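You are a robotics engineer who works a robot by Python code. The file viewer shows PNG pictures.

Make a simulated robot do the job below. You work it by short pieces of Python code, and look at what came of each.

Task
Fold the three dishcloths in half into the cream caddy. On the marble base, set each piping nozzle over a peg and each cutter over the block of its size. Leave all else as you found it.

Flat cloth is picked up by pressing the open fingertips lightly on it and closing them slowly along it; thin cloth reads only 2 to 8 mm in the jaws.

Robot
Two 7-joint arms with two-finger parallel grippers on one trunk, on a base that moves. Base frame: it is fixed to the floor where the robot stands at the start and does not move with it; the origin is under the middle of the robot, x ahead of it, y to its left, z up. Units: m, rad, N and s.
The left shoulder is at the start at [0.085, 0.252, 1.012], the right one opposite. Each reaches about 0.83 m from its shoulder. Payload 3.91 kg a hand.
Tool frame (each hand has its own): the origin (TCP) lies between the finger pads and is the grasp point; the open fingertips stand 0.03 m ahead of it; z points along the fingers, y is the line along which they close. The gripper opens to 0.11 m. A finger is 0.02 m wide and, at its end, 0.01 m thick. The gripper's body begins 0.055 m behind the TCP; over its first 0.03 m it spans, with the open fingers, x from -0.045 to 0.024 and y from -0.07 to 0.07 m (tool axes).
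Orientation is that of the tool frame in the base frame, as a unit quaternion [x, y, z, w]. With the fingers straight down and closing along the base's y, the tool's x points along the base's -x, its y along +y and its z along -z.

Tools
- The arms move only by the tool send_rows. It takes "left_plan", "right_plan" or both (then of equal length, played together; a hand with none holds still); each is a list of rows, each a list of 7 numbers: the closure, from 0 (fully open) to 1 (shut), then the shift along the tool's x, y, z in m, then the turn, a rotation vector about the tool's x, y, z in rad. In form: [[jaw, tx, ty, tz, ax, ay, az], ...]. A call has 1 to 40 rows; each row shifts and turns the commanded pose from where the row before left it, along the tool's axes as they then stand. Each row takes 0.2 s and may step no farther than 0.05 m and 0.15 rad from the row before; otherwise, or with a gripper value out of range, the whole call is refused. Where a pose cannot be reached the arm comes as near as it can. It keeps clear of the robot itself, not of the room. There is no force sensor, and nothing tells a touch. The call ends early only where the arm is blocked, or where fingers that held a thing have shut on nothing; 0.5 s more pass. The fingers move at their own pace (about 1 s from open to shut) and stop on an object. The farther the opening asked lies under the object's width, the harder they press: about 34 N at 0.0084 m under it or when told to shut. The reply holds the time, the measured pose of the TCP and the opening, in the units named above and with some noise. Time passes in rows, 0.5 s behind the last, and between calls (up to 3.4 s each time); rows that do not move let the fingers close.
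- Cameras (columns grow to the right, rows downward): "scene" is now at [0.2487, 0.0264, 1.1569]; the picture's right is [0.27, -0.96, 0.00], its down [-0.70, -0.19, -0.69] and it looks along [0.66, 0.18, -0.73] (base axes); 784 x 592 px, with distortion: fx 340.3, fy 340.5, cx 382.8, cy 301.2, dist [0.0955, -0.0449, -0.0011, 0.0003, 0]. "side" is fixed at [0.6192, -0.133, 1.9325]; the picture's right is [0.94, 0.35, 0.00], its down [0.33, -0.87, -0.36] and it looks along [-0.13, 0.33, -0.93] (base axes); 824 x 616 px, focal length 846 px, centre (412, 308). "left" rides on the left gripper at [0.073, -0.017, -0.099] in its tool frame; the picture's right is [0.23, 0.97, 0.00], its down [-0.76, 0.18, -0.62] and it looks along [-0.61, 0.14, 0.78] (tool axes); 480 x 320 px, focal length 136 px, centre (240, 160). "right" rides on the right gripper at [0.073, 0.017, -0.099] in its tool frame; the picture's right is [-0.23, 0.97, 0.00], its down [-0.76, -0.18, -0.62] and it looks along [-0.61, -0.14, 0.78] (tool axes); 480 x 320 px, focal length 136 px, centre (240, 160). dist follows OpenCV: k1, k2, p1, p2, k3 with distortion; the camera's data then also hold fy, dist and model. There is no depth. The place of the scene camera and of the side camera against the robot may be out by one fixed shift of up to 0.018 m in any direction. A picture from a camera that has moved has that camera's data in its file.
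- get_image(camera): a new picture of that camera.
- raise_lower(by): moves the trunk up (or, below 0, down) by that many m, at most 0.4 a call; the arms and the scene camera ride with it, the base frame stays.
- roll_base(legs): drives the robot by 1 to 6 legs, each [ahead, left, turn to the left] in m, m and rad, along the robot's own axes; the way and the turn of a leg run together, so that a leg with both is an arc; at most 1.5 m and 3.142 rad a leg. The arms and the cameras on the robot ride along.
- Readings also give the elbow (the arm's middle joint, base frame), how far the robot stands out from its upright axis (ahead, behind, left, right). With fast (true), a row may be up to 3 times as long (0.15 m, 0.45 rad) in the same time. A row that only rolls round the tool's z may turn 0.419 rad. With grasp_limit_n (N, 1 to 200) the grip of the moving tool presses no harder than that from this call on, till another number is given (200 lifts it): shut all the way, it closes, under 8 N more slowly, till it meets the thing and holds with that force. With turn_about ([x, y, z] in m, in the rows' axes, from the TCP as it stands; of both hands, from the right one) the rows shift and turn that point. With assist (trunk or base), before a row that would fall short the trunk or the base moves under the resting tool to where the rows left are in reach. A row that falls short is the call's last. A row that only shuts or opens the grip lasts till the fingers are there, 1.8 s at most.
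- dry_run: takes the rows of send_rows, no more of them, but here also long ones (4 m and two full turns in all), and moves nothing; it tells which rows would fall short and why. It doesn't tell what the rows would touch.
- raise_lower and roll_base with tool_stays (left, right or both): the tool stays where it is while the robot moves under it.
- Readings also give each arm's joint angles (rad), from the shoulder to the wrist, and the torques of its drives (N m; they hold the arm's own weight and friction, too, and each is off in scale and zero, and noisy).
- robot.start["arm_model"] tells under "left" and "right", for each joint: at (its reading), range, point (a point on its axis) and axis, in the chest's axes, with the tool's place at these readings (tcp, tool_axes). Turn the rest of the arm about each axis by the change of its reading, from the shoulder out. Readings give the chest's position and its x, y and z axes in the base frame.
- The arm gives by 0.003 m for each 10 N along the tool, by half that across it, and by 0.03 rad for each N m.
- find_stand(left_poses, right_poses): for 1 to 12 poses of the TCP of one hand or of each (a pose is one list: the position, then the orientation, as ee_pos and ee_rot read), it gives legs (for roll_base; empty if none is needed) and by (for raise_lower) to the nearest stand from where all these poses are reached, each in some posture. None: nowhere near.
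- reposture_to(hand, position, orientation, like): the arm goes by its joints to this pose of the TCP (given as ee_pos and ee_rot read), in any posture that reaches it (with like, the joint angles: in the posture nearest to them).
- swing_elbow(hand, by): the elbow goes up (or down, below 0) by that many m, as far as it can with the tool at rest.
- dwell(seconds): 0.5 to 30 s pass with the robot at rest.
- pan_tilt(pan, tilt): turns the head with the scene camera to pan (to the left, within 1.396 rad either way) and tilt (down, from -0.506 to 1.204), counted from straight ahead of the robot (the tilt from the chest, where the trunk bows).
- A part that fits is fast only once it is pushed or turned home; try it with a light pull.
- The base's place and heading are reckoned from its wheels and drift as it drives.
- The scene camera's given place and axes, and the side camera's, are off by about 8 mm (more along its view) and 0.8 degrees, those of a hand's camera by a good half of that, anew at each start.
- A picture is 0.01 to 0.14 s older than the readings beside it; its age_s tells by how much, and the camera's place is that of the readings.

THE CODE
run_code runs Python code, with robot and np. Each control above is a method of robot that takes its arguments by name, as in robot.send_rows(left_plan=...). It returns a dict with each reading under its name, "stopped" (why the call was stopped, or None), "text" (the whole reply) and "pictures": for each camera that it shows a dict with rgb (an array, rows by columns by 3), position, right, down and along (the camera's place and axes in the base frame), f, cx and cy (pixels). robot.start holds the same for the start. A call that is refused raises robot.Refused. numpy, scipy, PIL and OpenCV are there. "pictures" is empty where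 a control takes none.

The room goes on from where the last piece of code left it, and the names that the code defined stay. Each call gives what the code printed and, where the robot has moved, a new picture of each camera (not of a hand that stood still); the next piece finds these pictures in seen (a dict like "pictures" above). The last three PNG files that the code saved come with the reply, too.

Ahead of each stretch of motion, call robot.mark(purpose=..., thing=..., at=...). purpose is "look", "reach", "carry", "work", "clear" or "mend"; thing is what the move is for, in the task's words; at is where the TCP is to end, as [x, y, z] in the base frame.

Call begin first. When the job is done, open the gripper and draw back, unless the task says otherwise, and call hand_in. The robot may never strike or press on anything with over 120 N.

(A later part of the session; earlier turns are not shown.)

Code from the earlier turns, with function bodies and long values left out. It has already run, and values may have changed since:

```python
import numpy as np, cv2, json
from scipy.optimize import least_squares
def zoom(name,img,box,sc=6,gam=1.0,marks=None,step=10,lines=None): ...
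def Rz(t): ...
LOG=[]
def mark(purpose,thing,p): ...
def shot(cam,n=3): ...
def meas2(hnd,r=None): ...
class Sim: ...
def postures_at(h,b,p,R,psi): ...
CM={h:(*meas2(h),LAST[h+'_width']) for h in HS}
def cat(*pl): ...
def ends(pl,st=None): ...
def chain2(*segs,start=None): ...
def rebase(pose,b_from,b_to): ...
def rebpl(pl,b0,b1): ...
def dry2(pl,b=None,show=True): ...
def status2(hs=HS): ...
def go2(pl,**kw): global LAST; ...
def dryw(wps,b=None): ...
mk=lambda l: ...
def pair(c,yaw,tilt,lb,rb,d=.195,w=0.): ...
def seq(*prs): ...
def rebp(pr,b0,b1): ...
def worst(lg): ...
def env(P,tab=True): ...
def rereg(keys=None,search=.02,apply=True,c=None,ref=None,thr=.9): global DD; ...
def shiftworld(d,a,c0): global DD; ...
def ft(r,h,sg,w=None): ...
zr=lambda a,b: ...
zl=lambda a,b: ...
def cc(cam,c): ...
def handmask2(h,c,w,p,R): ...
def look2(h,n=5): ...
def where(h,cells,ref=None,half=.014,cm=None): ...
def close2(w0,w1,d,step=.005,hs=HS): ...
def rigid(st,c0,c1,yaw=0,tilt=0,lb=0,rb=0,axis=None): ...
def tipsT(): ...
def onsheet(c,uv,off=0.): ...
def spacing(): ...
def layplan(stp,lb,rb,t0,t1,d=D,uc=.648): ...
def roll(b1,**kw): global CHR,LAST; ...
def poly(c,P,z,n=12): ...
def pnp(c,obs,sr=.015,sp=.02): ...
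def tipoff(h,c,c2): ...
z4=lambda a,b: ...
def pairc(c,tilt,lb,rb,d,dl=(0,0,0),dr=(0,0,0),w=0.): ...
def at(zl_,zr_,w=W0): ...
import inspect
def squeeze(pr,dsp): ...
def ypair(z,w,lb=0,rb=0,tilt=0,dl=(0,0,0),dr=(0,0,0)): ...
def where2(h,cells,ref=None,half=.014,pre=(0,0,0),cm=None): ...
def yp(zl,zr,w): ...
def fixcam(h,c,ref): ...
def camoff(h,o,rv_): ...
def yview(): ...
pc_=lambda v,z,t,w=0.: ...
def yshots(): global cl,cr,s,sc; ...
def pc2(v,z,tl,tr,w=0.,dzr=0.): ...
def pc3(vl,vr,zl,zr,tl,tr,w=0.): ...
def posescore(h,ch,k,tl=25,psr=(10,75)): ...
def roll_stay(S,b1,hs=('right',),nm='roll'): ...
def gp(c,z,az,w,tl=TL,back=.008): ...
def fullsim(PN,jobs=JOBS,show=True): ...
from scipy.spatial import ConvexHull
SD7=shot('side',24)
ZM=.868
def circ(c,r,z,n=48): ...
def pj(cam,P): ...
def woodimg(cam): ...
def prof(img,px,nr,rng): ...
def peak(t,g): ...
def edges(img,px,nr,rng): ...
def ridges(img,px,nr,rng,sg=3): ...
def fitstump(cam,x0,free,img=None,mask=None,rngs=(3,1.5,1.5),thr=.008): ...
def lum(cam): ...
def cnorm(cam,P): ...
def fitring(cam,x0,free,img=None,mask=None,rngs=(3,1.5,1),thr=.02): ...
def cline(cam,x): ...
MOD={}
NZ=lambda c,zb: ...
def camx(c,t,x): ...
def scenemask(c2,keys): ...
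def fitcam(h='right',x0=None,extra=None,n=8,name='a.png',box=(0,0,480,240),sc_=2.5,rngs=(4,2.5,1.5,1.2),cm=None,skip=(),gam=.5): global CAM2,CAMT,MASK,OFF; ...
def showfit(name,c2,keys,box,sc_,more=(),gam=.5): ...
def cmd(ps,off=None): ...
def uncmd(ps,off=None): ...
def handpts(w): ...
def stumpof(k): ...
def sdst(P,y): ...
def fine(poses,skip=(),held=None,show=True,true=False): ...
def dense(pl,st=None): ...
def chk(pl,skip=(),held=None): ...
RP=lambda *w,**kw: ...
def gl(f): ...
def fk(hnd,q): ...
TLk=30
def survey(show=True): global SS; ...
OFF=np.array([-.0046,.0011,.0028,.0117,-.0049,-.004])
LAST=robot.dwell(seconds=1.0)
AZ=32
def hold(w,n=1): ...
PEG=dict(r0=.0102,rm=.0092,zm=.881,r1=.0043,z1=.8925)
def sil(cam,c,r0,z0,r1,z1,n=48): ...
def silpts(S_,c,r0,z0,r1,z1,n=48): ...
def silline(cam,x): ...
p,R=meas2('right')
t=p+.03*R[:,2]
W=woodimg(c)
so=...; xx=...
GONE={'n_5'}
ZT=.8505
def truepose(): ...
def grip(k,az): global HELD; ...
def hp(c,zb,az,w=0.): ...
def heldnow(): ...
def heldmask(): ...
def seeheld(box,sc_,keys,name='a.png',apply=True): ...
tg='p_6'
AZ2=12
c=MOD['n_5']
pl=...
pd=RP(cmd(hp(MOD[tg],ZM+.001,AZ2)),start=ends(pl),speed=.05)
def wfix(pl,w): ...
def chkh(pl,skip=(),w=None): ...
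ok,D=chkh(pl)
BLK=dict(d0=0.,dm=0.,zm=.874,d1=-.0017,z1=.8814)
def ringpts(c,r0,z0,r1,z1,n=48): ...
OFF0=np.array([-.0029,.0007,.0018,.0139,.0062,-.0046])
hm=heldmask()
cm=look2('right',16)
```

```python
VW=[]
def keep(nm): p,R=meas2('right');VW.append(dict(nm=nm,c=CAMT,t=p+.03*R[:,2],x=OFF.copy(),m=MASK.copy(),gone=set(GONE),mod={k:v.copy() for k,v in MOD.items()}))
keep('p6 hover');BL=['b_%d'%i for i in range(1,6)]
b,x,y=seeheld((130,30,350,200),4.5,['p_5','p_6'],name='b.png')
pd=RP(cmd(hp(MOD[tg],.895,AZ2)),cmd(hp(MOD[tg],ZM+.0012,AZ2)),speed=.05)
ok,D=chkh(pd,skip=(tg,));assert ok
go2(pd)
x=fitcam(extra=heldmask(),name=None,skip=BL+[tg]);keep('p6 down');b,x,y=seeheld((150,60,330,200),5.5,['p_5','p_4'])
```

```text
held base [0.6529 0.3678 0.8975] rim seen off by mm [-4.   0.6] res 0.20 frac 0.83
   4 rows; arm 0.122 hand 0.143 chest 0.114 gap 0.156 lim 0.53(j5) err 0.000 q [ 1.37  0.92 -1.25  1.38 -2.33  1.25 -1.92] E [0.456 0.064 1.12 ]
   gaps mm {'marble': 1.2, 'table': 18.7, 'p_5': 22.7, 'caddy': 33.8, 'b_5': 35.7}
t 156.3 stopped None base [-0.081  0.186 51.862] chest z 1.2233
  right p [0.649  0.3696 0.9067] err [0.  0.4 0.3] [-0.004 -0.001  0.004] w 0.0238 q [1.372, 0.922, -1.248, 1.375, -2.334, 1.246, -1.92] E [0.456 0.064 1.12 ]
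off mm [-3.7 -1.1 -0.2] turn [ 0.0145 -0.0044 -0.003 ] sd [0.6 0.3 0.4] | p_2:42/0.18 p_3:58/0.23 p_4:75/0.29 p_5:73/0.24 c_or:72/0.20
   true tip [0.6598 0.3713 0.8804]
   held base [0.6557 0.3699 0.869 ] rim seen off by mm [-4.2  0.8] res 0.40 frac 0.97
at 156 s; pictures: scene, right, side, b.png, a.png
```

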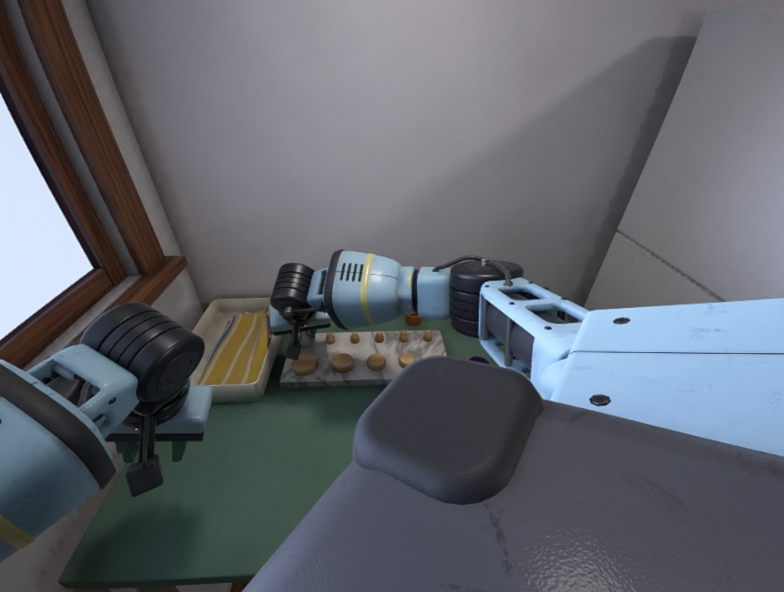

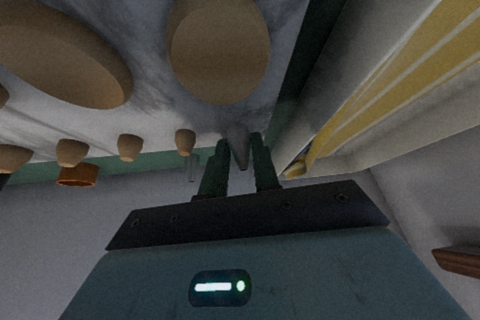

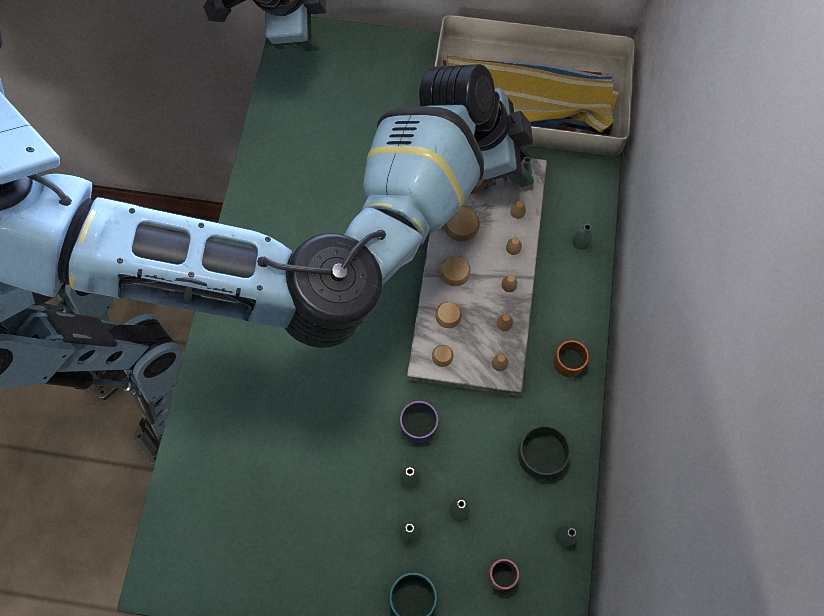

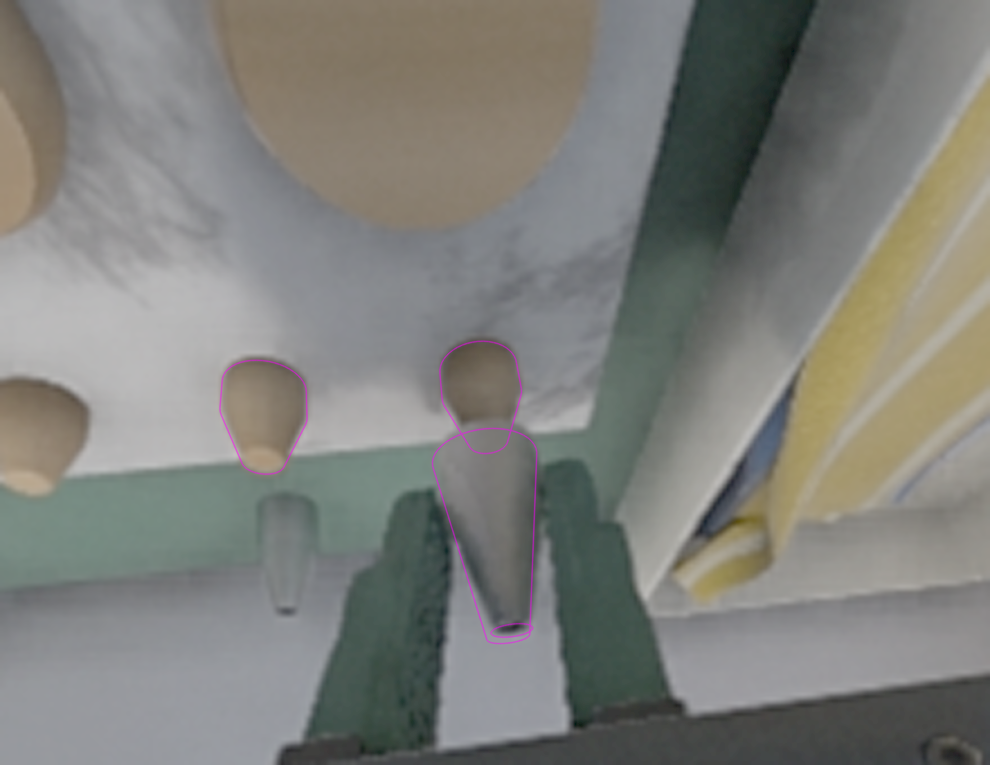

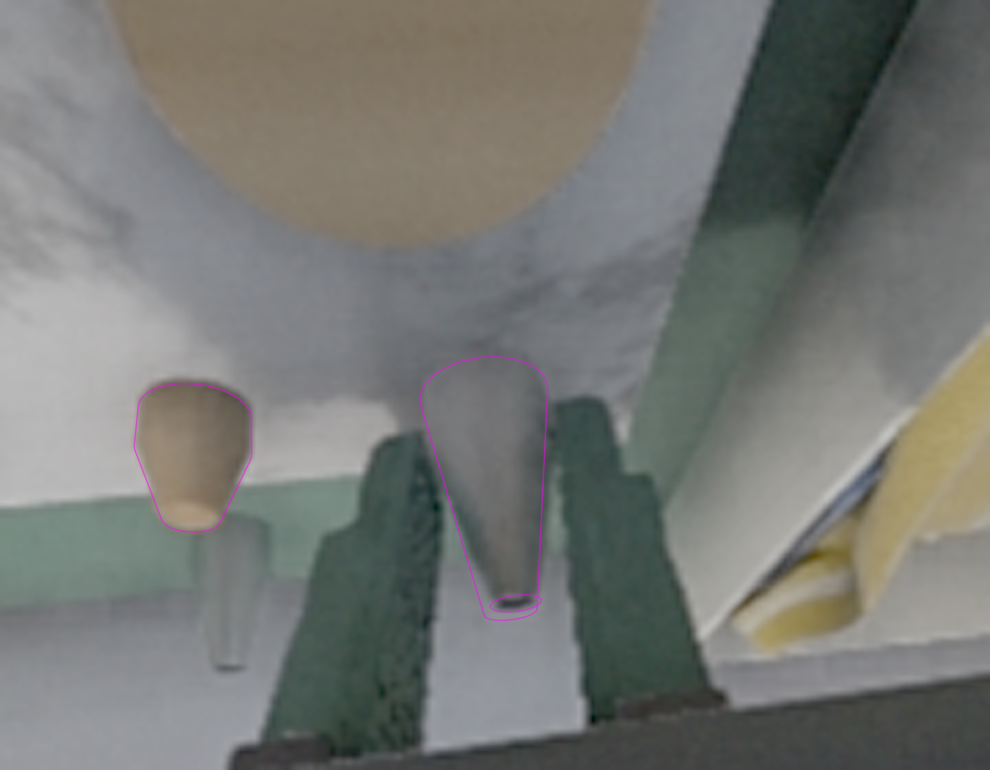

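```python
def placed(tg):
    k=HELD['k'];y=HELD['y'].copy();y[:2]=MOD[tg][:2];y[3]+=ZM-ZT;MOD[k]=y;GONE.discard(k);GONE.add(tg)
def up(dz,w,d=(0,0,0)): p,R,_=CM['right'];return (p+np.r_[d[:2],dz],R,w)
placed('p_6');k='n_6';AZ=10
po=hold(.036)
pl=RP(up(.03,.038),up(.052,.04,(.012,-.012)),cmd(gp(MOD[k]+[-.012,.012,0,0],.925,AZ,.042,TLk)),cmd(gp(MOD[k],.910,AZ,.042,TLk)),start=ends(po),speed=.14)
pd=RP(cmd(gp(MOD[k],.8625,AZ,.042,TLk)),start=ends(pl),speed=.08)
sv=CM['right'];CM['right']=po['right'][0];ok,D=chk(cat(pl,pd));CM['right']=sv;assert ok and min(D.values())>.003
mark('clear','piping nozzle',pl['right'][2][0]);go2(po)
mark('reach','piping nozzle',pd['right'][-1][0]);go2(pl)
x=fitcam(box=(100,0,400,200),sc_=3.5,skip=BL);keep('n6 hover');survey()
```

```text
12 rows; arm 0.104 hand 0.051 chest 0.115 gap 0.154 lim 0.54(j5) err 0.000 q [ 1.34  0.98 -1.22  1.08 -2.21  1.04 -2.19] E [0.457 0.044 1.123]
   gaps mm {'table': 6.8, 'n_5': 7.4, 'n_6': 9.9, 'marble': 11.5, 'p_5': 17.5}
t 156.9 stopped None base [-0.081  0.186 51.862] chest z 1.2232
  right p [0.6478 0.3696 0.9064] err [-1.2  0.4 -0. ] [-0.004 -0.003  0.004] w 0.0358 q [1.37, 0.923, -1.248, 1.381, -2.335, 1.248, -1.915] E [0.456 0.064 1.12 ]
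t 159.0 stopped None base [-0.081  0.186 51.862] chest z 1.2233
  right p [0.7411 0.29   0.936 ] err [-0.5  0.3 -0.3] [0.003 0.002 0.003] w 0.0419 q [1.405, 1.03, -1.19, 1.164, -2.194, 1.136, -2.203] E [0.46  0.033 1.141]
off mm [-2.6 -0.2  1.2] turn [ 0.0151 -0.0066 -0.0043] sd [0.1 0.1 0.3] | p_3:59/0.24 p_4:35/0.41 p_5:24/0.23 c_or:72/0.19 n_5:12/0.73 n_6:16/0.98
   true tip [0.7531 0.2922 0.9111]
b_1 [-0.  -0.2] 0.14/1.0 | b_2 [ 0.1 -0.1] 0.14/1.0 | b_3 [-1.4 -0.5] 0.31/0.3 | b_4 [-3.3  6.4] 0.00/0.0 | b_5 [3.3 4.3] 0.33/0.2 | p_1 [0. 0.] 0.16/1.0 | p_2 [-0.1 -0.1] 0.17/1.0 | p_3 [ 0.1 -0. ] 0.19/1.0 | p_4 [-0.2 -0.2] 0.06/0.4 | p_5 [-23.5  -1.5] nan/0.0 | c_pk [-0. -0.] 0.06/1.0 | c_or [0. 0.] 0.05/1.0 | c_pu [-0.  0.] 0.05/1.0 | c_te [ 0. -0.] 0.09/0.7 | c_bk [0. 0.] 0.07/1.0 | n_1 [-0.  0.] 0.09/1.0 | n_2 [-0. -0.] 0.08/1.0 | n_3 [0. 0.] 0.07/1.0 | n_4 [ 0. -0.] 0.06/1.0 | n_5 [1.9 3.1] 0.52/0.8 | n_6 [-0.1  1.1] 0.12/0.6
at 159 s; pictures: scene, right, side, a.png
```

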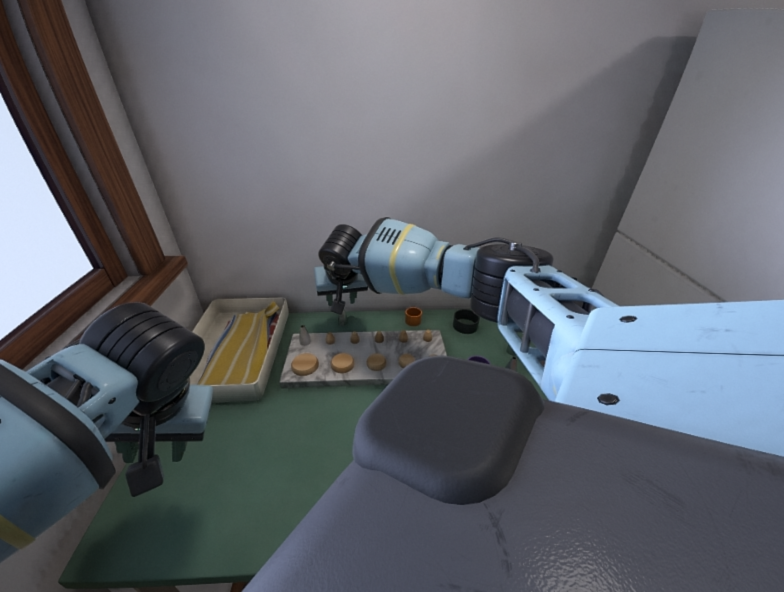

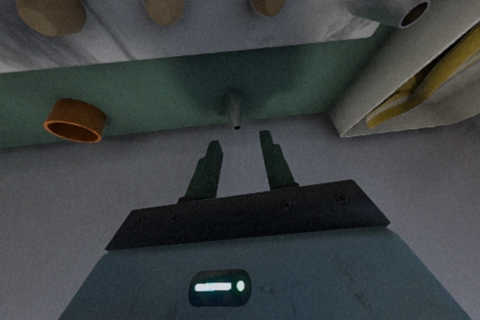

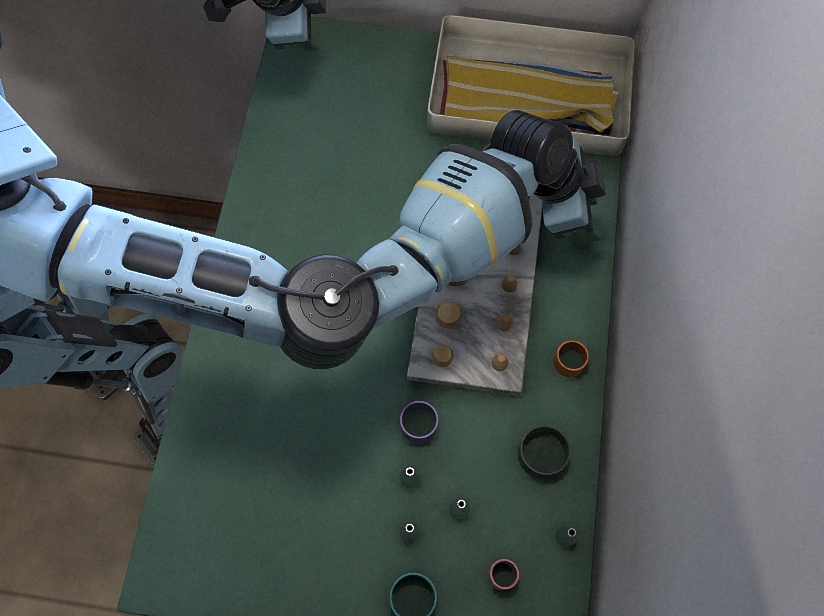

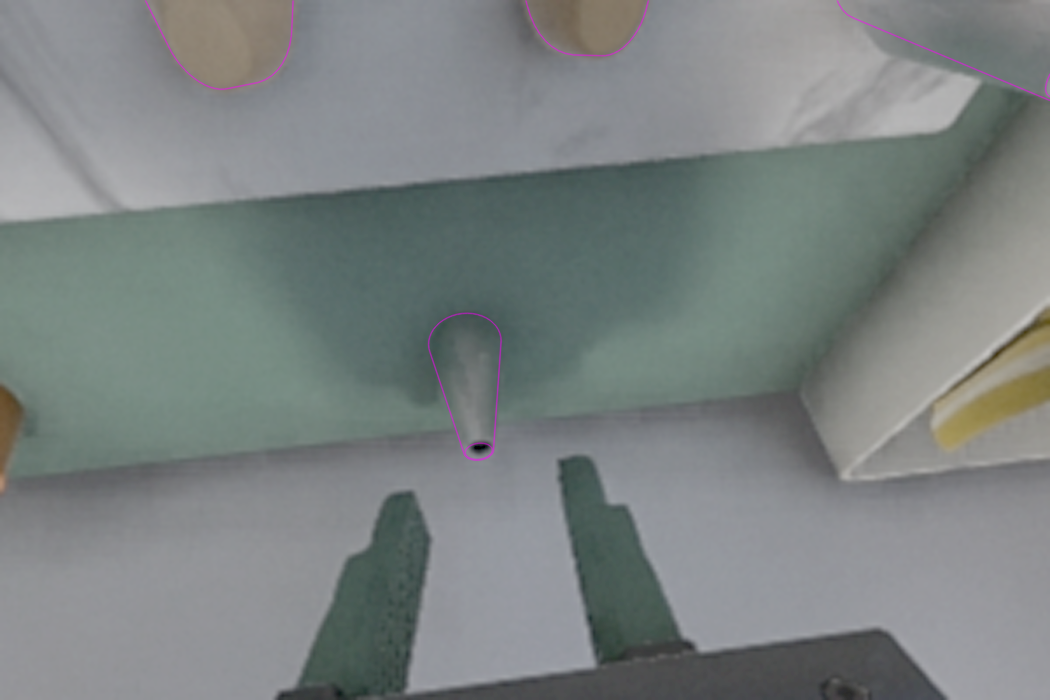

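```python
def pick(k,az,w,tl,z=.8625,back=.008,lim=12):
    pd=RP(cmd(gp(MOD[k],z,az,w,tl,back)),speed=.075)
    ok,D=chk(pd);assert ok and min(D.values())>.003,D
    go2(pd);go2(hold(0.),grasp_limit_n=lim);print('   width',LAST['right_width'])
def carry(wps,tg,az2,thing,zh=.899,speed=.16):
    pl=RP(*[cmd(w) for w in wps],cmd(hp(MOD[tg],zh,az2)),speed=speed)
    pd=RP(cmd(hp(MOD[tg],ZM+.001,az2)),start=ends(pl),speed=.05)
    ok,D=chkh(pl);ok2,D2=chkh(cat(pl,pd),skip=(tg,))
    assert ok and min(v for k_,v in D.items() if k_!='table')>.004
    mark('carry',thing,pd['right'][-1][0]);go2(pl)
pick('n_6',AZ,.042,TLk);assert .02<LAST['right_width']<.027
grip('n_6',AZ);tg='p_5';AZ2=8;c=HELD['y']
carry([hp(c,.876,AZ),hp(c+[-.018,.004,0,0],.906,AZ),hp(MOD[tg]+[.016,-.004,0,0,0,0],.909,AZ2)],tg,AZ2,'piping nozzle',speed=.14)
x=fitcam(extra=heldmask(),name=None,skip=BL);keep('p5 hover');b,x,y=seeheld((130,30,350,200),4.5,['p_5','p_4','n_5'])
```

```text
5 rows; arm 0.103 hand 0.051 chest 0.119 gap 0.259 lim 0.65(j5) err 0.000 q [ 1.34  0.98 -1.21  1.09 -2.21  1.04 -2.19] E [0.456 0.043 1.122]
   gaps mm {'table': 6.8, 'n_6': 9.9, 'n_5': 28.6, 'p_4': 36.7, 'wall': 38.1}
t 160.2 stopped None base [-0.081  0.186 51.862] chest z 1.2232
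  right p [0.7401 0.2897 0.887 ] err [-0.4  0.9 -0.5] [ 0.003 -0.001  0.002] w 0.0419 q [1.337, 0.983, -1.21, 1.087, -2.215, 1.035, -2.187] E [0.456 0.043 1.122]
t 162.1 stopped None base [-0.081  0.186 51.862] chest z 1.2233
  right p [0.7397 0.2892 0.8877] err [-0.8  0.4  0.2] [ 0.003 -0.003  0.004] w 0.0242 q [1.335, 0.986, -1.21, 1.093, -2.217, 1.035, -2.185] E [0.456 0.042 1.122]
   width 0.0242
   in hand mm [ 9.  -0.6 38.9]
   7 rows; arm 0.110 hand 0.052 chest 0.120 gap 0.174 lim 0.56(j5) err 0.000 q [ 1.36  1.09 -1.22  1.57 -2.3   1.32 -1.85] E [0.458 0.011 1.14 ]
   gaps mm {'table': 4.2, 'p_5': 10.1, 'n_5': 26.5, 'marble': 31.0, 'p_4': 32.4}
   12 rows; arm 0.110 hand 0.052 chest 0.120 gap 0.174 lim 0.53(j5) err 0.000 q [ 1.31  1.07 -1.24  1.53 -2.33  1.26 -1.83] E [0.456 0.015 1.129]
   gaps mm {'marble': 1.0, 'table': 4.2, 'n_5': 20.5, 'p_4': 23.8, 'b_5': 34.9}
time_s: 163.3
left_ee_pos: [0.2387, 0.5433, 0.9877]
left_ee_rot: [-0.159, 0.969, 0.177, 0.061]
left_width: 0.0406
left_joint angles: [1.681, -0.255, -1.496, 1.098, 0.981, -1.634, 0.583]
left_joint torques: [18.45, -1.55, 7.21, 1.55, -0.38, -0.13, -0.03]
left_elbow: [-0.077, 0.5289, 1.1629]
right_ee_pos: [0.6558, 0.3974, 0.9417]
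right_ee_rot: [-0.168, 0.952, 0.035, 0.254]
right_width: 0.0077
right_joint angles: [1.398, 1.059, -1.194, 1.274, -2.22, 1.182, -2.131]
right_joint torques: [13.11, 7.09, 5.9, 1.59, -0.48, -0.41, 0.09]
right_elbow: [0.4419, 0.0882, 1.1431]
right joints allow a turn about the tool's z of: [5.585, -0.873]
trunk travel left (down, up): [-0.472, 0.042]
robot x, y, heading: [-0.1186, 0.1584, 1.071]
stands out: [0.62, 0.28, 0.32, 0.6]
chest position: [-0.1132, 0.1741, 1.2232]
chest axes: [[0.4602, 0.8394, -0.2893], [-0.8769, 0.4808, 0.0001], [0.1391, 0.2537, 0.9572]]
head pan, tilt: [-0.948, 0.62]
stopped in row 4 (right hand): the held thing left the tool; the commanded pose is now the measured one
t 163.3 stopped stopped in row 4 (right hand): the held thing left the tool; the commanded pose is now the measured one base [-0.081  0.186 51.862] chest z 1.2232
  left p [0.3346 0.5065 0.9877] err [-0.3  0.2 -0.1] [0.    0.002 0.   ] w 0.0406 q [1.681, -0.255, -1.496, 1.098, 0.981, -1.634, 0.583] E [0.021 0.544 1.163]
  right p [0.7219 0.2937 0.9417] err [ 76.  -19.3   5.5] [-0.004 -0.004  0.035] w 0.0077 q [1.398, 1.059, -1.194, 1.274, -2.22, 1.182, -2.131] E [0.46  0.024 1.143]
Traceback (most recent call last):
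  File "code148", line 13, in <module>
    carry([hp(c,.876,AZ),hp(c+[-.018,.004,0,0],.906,AZ),hp(MOD[tg]+[.016,-.004,0,0,0,0],.909,AZ2)],tg,AZ2,'piping nozzle',speed=.14)
    ~~~~~^^^^^^^^^^^^^^^^^^^^^^^^^^^^^^^^^^^^^^^^^^^^^^^^^^^^^^^^^^^^^^^^^^^^^^^^^^^^^^^^^^^^^^^^^^^^^^^^^^^^^^^^^^^^^^^^^^^^^^^^^^^
  File "code148", line 10, in carry
    mark('carry',thing,pd['right'][-1][0]);go2(pl)
                                           ~~~^^^^
  File "code47", line 43, in go2
    raise RuntimeError('stopped')
RuntimeError: stopped
at 163 s; pictures: scene, right, side
```

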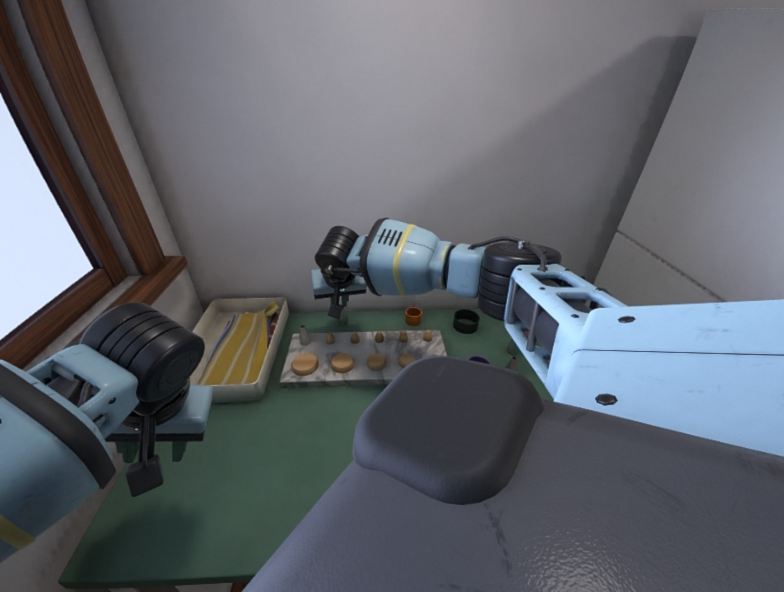

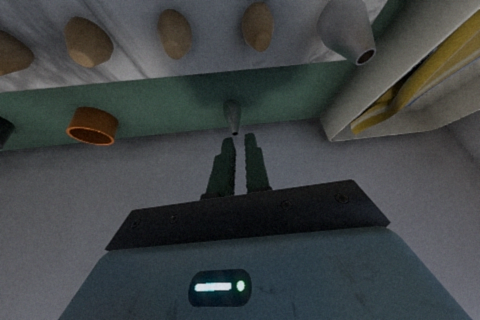

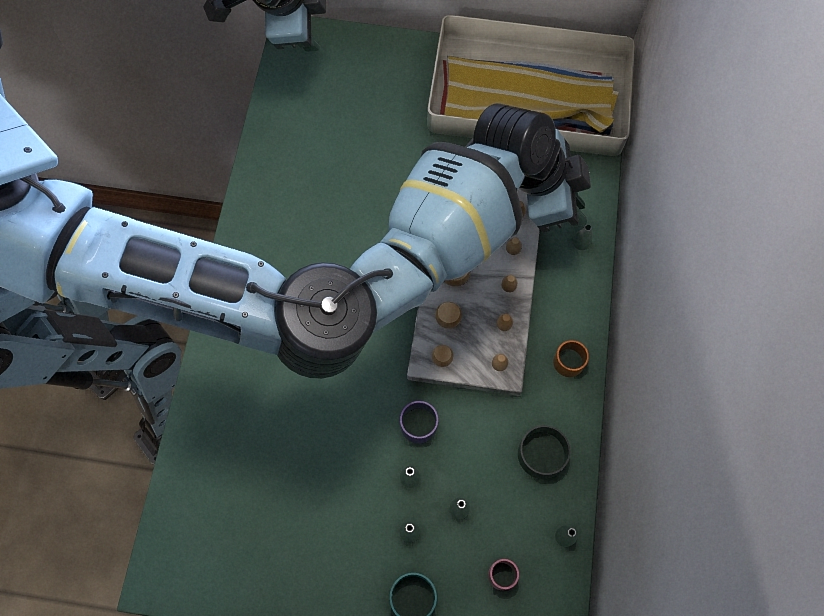

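```python
GONE.discard('n_6')
x=fitcam(box=(150,0,400,170),sc_=4.2,skip=BL+['n_5'],name='b.png');keep('n6 slip')
c,m=look2('right',24)
zoom('a.png',c['rgb'],(300,0,400,80),11,.6)
SS=shot('side',10);x,e,fr=fitring(SS,MOD['n_6'],(0,1),rngs=(1.5,1,1));print((x-MOD['n_6'])[:2]*1e3,e,fr)
r=LOG[-2];print(r['right_width'],r['right_joint torques']);print(LOG[-1]['right_width'])
```

```text
off mm [-3.1  0.1  1.4] turn [ 0.0168 -0.0043 -0.0021] sd [0.2 0.1 0.3] | p_2:45/0.13 p_3:92/0.25 p_4:71/0.21 p_5:62/0.20 c_or:72/0.13
   true tip [0.7336 0.296  0.917 ]
[ 0.62841543 -0.5457599 ] 0.20642969770476657 1.0
0.0242 [13.53, 8.08, 5.11, 1.47, -0.43, -0.28, 0.09]
0.0077
at 163 s; pictures: b.png, a.png
```

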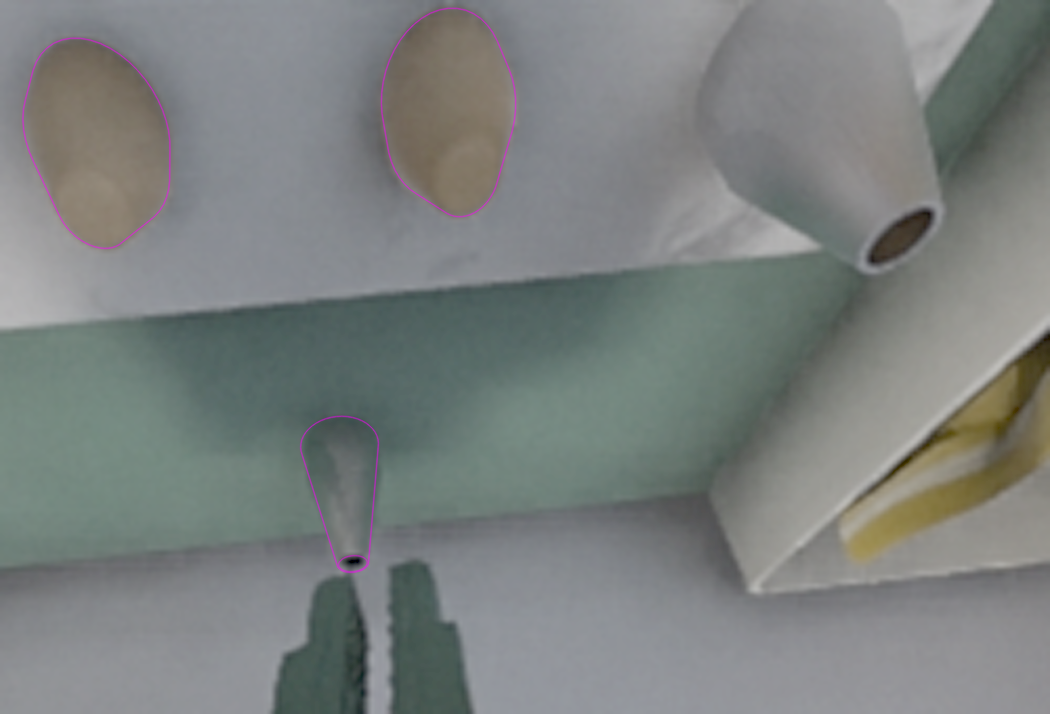

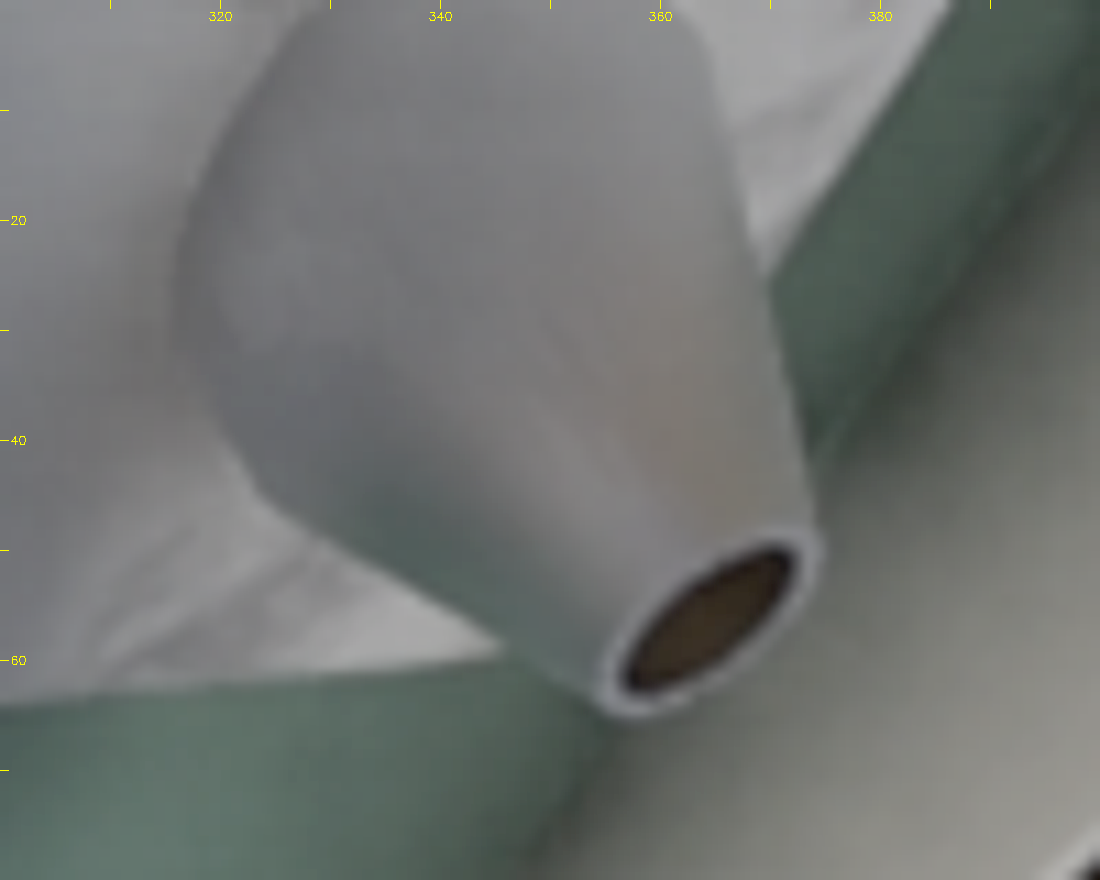

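```python
pts=np.array([(315.7,26),(317.5,17),(322,8),(328.5,0),(319,36),(323.5,45),(335,52),(346,59),(355,64),(358,65.3),(366,61.5),(374.7,51),(373.5,43),(370,27),(365.5,8),(362,1)],float)
def nzs(z): c=z[:2]*1e-3;A=np.r_[circ(c,z[2]*1e-3,ZM,72),circ(c,z[2]*1e-3,ZM+z[3]*1e-3,72),circ(c,z[4]*1e-3,ZM+z[5]*1e-3,72)];px=pj(CAM2,A);return px[ConvexHull(px).vertices]
def f(z):
    H=nzs(z);a=H;d=np.roll(H,-1,0)-H;n=np.c_[d[:,1],-d[:,0]]/np.linalg.norm(d,axis=1,keepdims=True)
    return np.r_[((pts[:,None]-a[None])*n[None]).sum(2).max(1),(z[:2]-MOD['p_6'][:2]*1e3)/1.]
so=least_squares(f,[*MOD['p_6'][:2]*1e3,12.5,14,4.7,44],diff_step=1e-4);print(so.x.round(1),so.fun.round(1))
```

```text
[654.3 369.7  12.   14.3   4.6  46.1] [-0.1  0.1  0.1 -0.1 -0.1  0.6 -0.   0.  -0.5  0.1 -0.1  0.1  0.3  0.2
 -0.2 -0.2 -0.4  0.3]
at 163 s; pictures: none, as the robot has not moved
```

```python
MOD['n_6'][:2]=x[:2]
def nzprof(c,zb): return np.r_[circ(c,.0121,zb),circ(c,.0121,zb+.0143),circ(c,.0046,zb+.0452)]
_sdst=sdst
def sdst(P,y):
    if abs(y[2]-.0128)<1e-6:
        r=np.hypot(P[:,0]-y[0],P[:,1]-y[1])-np.interp(P[:,2],[y[3],y[3]+.0143,y[5]],[.0122,.0122,.0047]);h=P[:,2]-y[5]
        return np.hypot(np.maximum(r,0),np.maximum(h,0))+np.minimum(np.maximum(r,h),0)
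    return _sdst(P,y)
k='n_6';AZ=10;TLk=27;ZG=.8582
pl=RP(cmd(gp(MOD[k],.909,AZ,.042,TLk,.011)),cmd(gp(MOD[k],.885,AZ,.042,TLk,.011)),cmd(gp(MOD[k],ZG,AZ,.042,TLk,.011)),speed=.06)
pl['right']=[(p,R,.042) for p,R,w in pl['right']]
CM['right']=(*CM['right'][:2],.042)
ok,D=chk(pl);assert ok and min(D.values())>.002
mark('mend','piping nozzle',pl['right'][-1][0]);go2(pl)
x=fitcam(box=(150,0,350,200),sc_=5,skip=BL+['n_5'],name='b.png');keep('n6 grasp')
go2(hold(0.),grasp_limit_n=20)
c,m=look2('right',8);p,R=meas2('right');c2=camx(c,p+.03*R[:,2],OFF);showfit('a.png',c2,['n_6'],(170,80,310,200),7)
```

```text
8 rows; arm 0.098 hand 0.045 chest 0.116 gap 0.255 lim 0.66(j5) err 0.000 q [ 1.35  0.95 -1.2   1.01 -2.16  1.06 -2.26] E [0.456 0.054 1.121]
   gaps mm {'table': 2.9, 'n_6': 8.8, 'n_5': 31.7, 'p_4': 36.4, 'wall': 37.3}
t 165.5 stopped None base [-0.081  0.186 51.862] chest z 1.2233
  right p [0.7435 0.2887 0.8836] err [-0.4  0.3 -0. ] [-0.    -0.     0.005] w 0.0418 q [1.351, 0.951, -1.197, 1.009, -2.157, 1.058, -2.269] E [0.456 0.054 1.121]
off mm [-3.9  1.8  2.7] turn [ 0.0205  0.0028 -0.0024] sd [2.1 1.6 1.3] | c_or:72/0.12
   true tip [0.7529 0.2925 0.8594]
t 166.4 stopped None base [-0.081  0.186 51.862] chest z 1.2232
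  right p [0.7435 0.2887 0.8836] err [-0.4  0.3 -0. ] [-0.    -0.     0.005] w 0.0242 q [1.351, 0.951, -1.197, 1.009, -2.157, 1.058, -2.269] E [0.456 0.054 1.121]
at 166 s; pictures: scene, right, side, b.png, a.png
```

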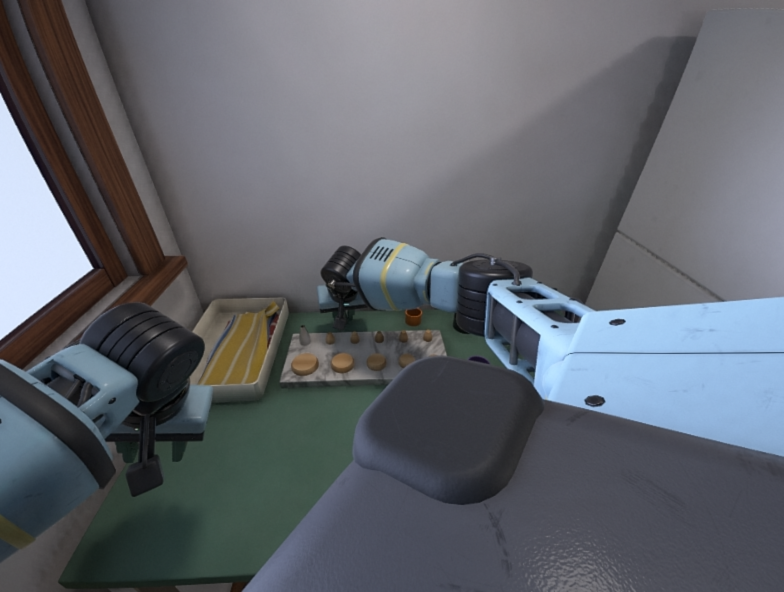

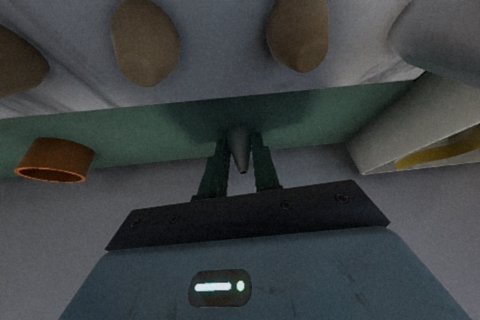

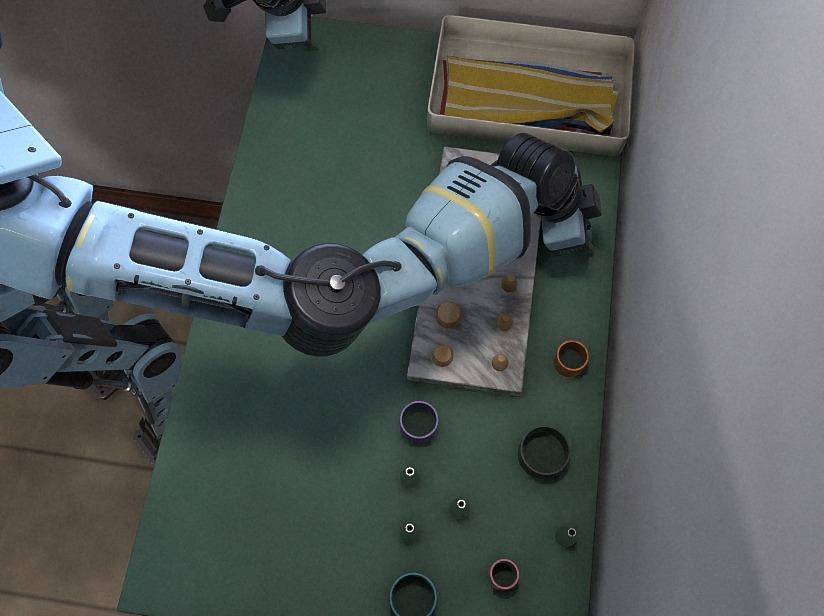

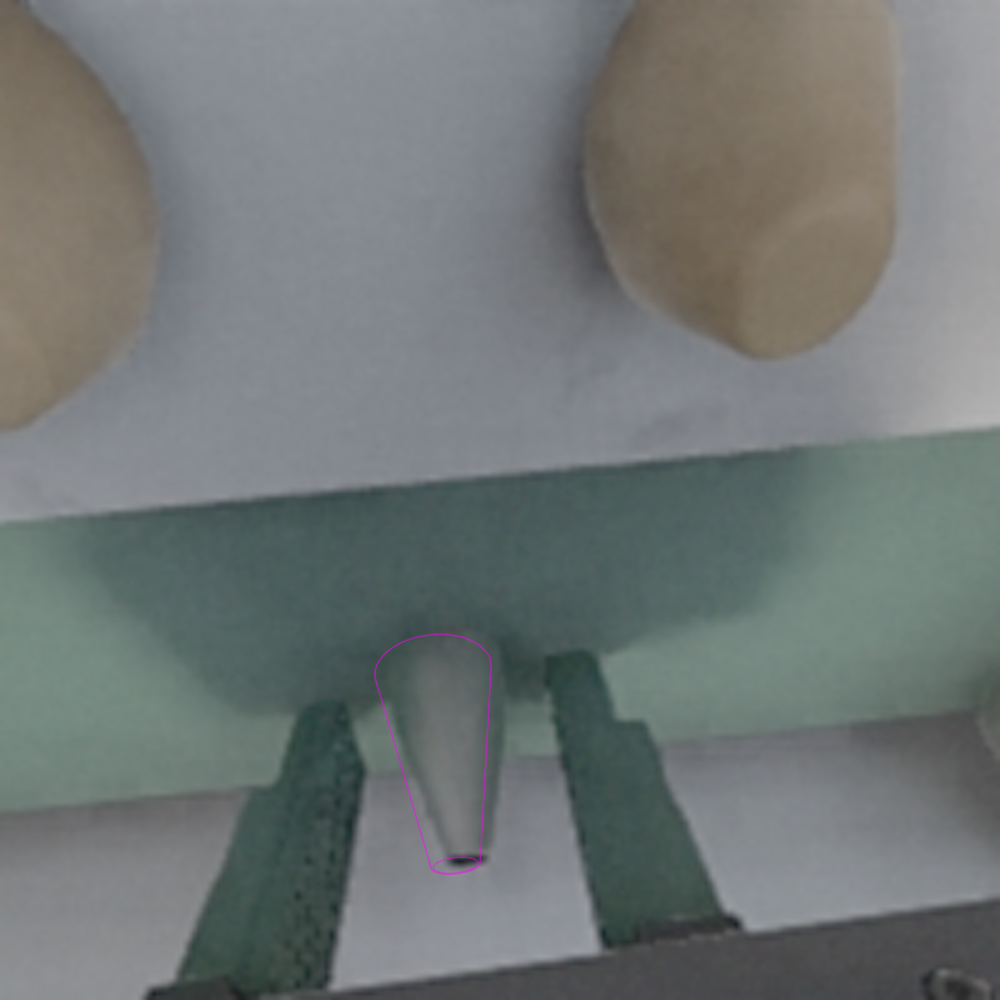

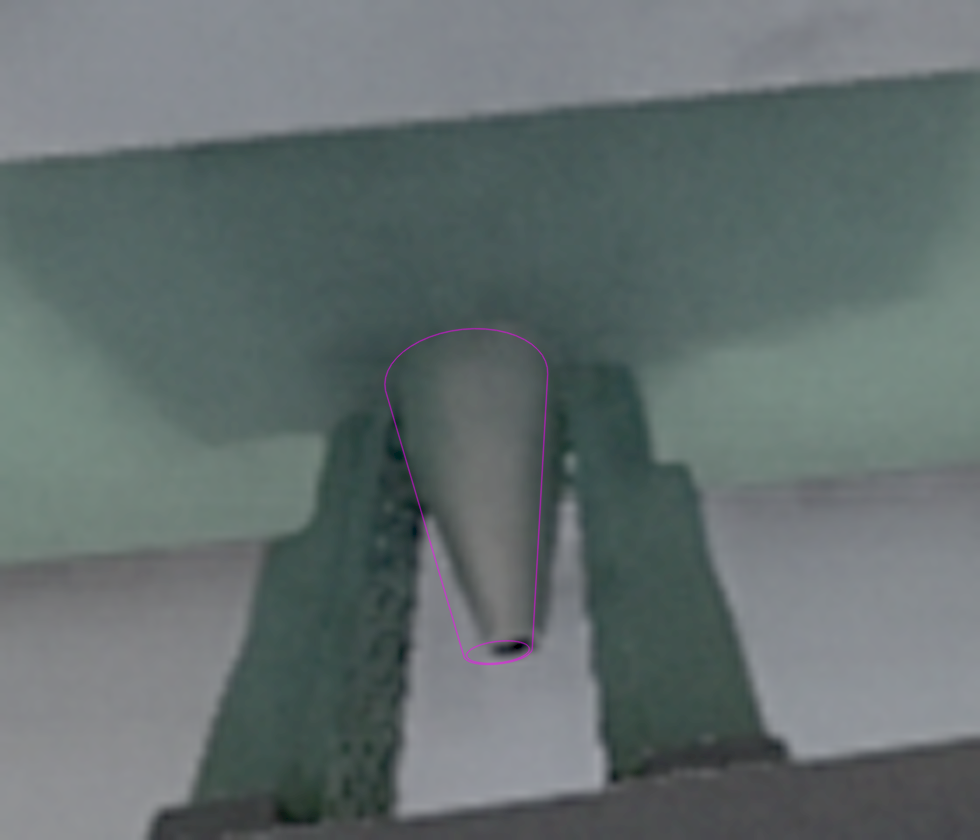

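```python
exec(inspect.getsource(fitcam).replace("P@c2['along']>.06","P@c2['along']>.04"))
VW.pop();GONE.add('n_6')
x=fitcam(x0=[-.0031,.0001,.0014,.0168,-.0043,-.0021],skip=BL+['n_5'],name=None);keep('n6 grasp')
grip('n_6',AZ);tg='p_5';AZ2=8;c=HELD['y']
carry([hp(c,.874,AZ),hp(c+[-.018,.004,0,0],.906,AZ),hp(MOD[tg]+[.016,-.004,0,0,0,0],.909,AZ2)],tg,AZ2,'piping nozzle',speed=.12)
x=fitcam(extra=heldmask(),name=None,skip=BL+['n_5']);keep('p5 hover');b,x,y=seeheld((130,30,350,200),4.5,['p_5','p_4','n_5'])
```

```text
off mm [-2.2  0.5  1.5] turn [ 0.0186 -0.0028 -0.0032] sd [0.1 0.1 0.2] | p_3:74/0.12 p_4:116/0.30 p_5:96/0.27 c_or:72/0.20
   true tip [0.7545 0.2912 0.8583]
   in hand mm [ 8.4 -0.6 34.4]
   7 rows; arm 0.098 hand 0.045 chest 0.117 gap 0.178 lim 0.62(j5) err 0.000 q [ 1.36  1.08 -1.21  1.52 -2.24  1.32 -1.9 ] E [0.458 0.016 1.139]
   gaps mm {'table': 4.5, 'p_5': 10.0, 'n_5': 24.5, 'marble': 31.0, 'p_4': 31.2}
   12 rows; arm 0.098 hand 0.045 chest 0.117 gap 0.178 lim 0.59(j5) err 0.000 q [ 1.32  1.05 -1.23  1.48 -2.27  1.26 -1.88] E [0.456 0.02  1.128]
   gaps mm {'marble': 1.0, 'table': 4.5, 'n_5': 17.9, 'p_4': 22.7, 'b_5': 35.9}
t 168.3 stopped None base [-0.081  0.186 51.862] chest z 1.2233
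  right p [0.6489 0.3128 0.9319] err [-0.2 -0.1 -0.2] [0.001 0.001 0.001] w 0.024 q [1.358, 1.077, -1.204, 1.518, -2.243, 1.318, -1.897] E [0.457 0.015 1.138]
off mm [-4.6 -1.3  0.5] turn [ 0.0183 -0.0107 -0.001 ] sd [0.4 0.2 0.4] | p_1:74/0.61 p_2:71/0.19 p_3:69/0.28 p_4:67/0.24 p_5:37/0.26 c_or:72/0.19
   true tip [0.6576 0.313  0.9055]
   held base [0.6523 0.3116 0.8977] rim seen off by mm [-2.3  1.1] res 0.35 frac 0.90
at 168 s; pictures: scene, right, side, a.png
```

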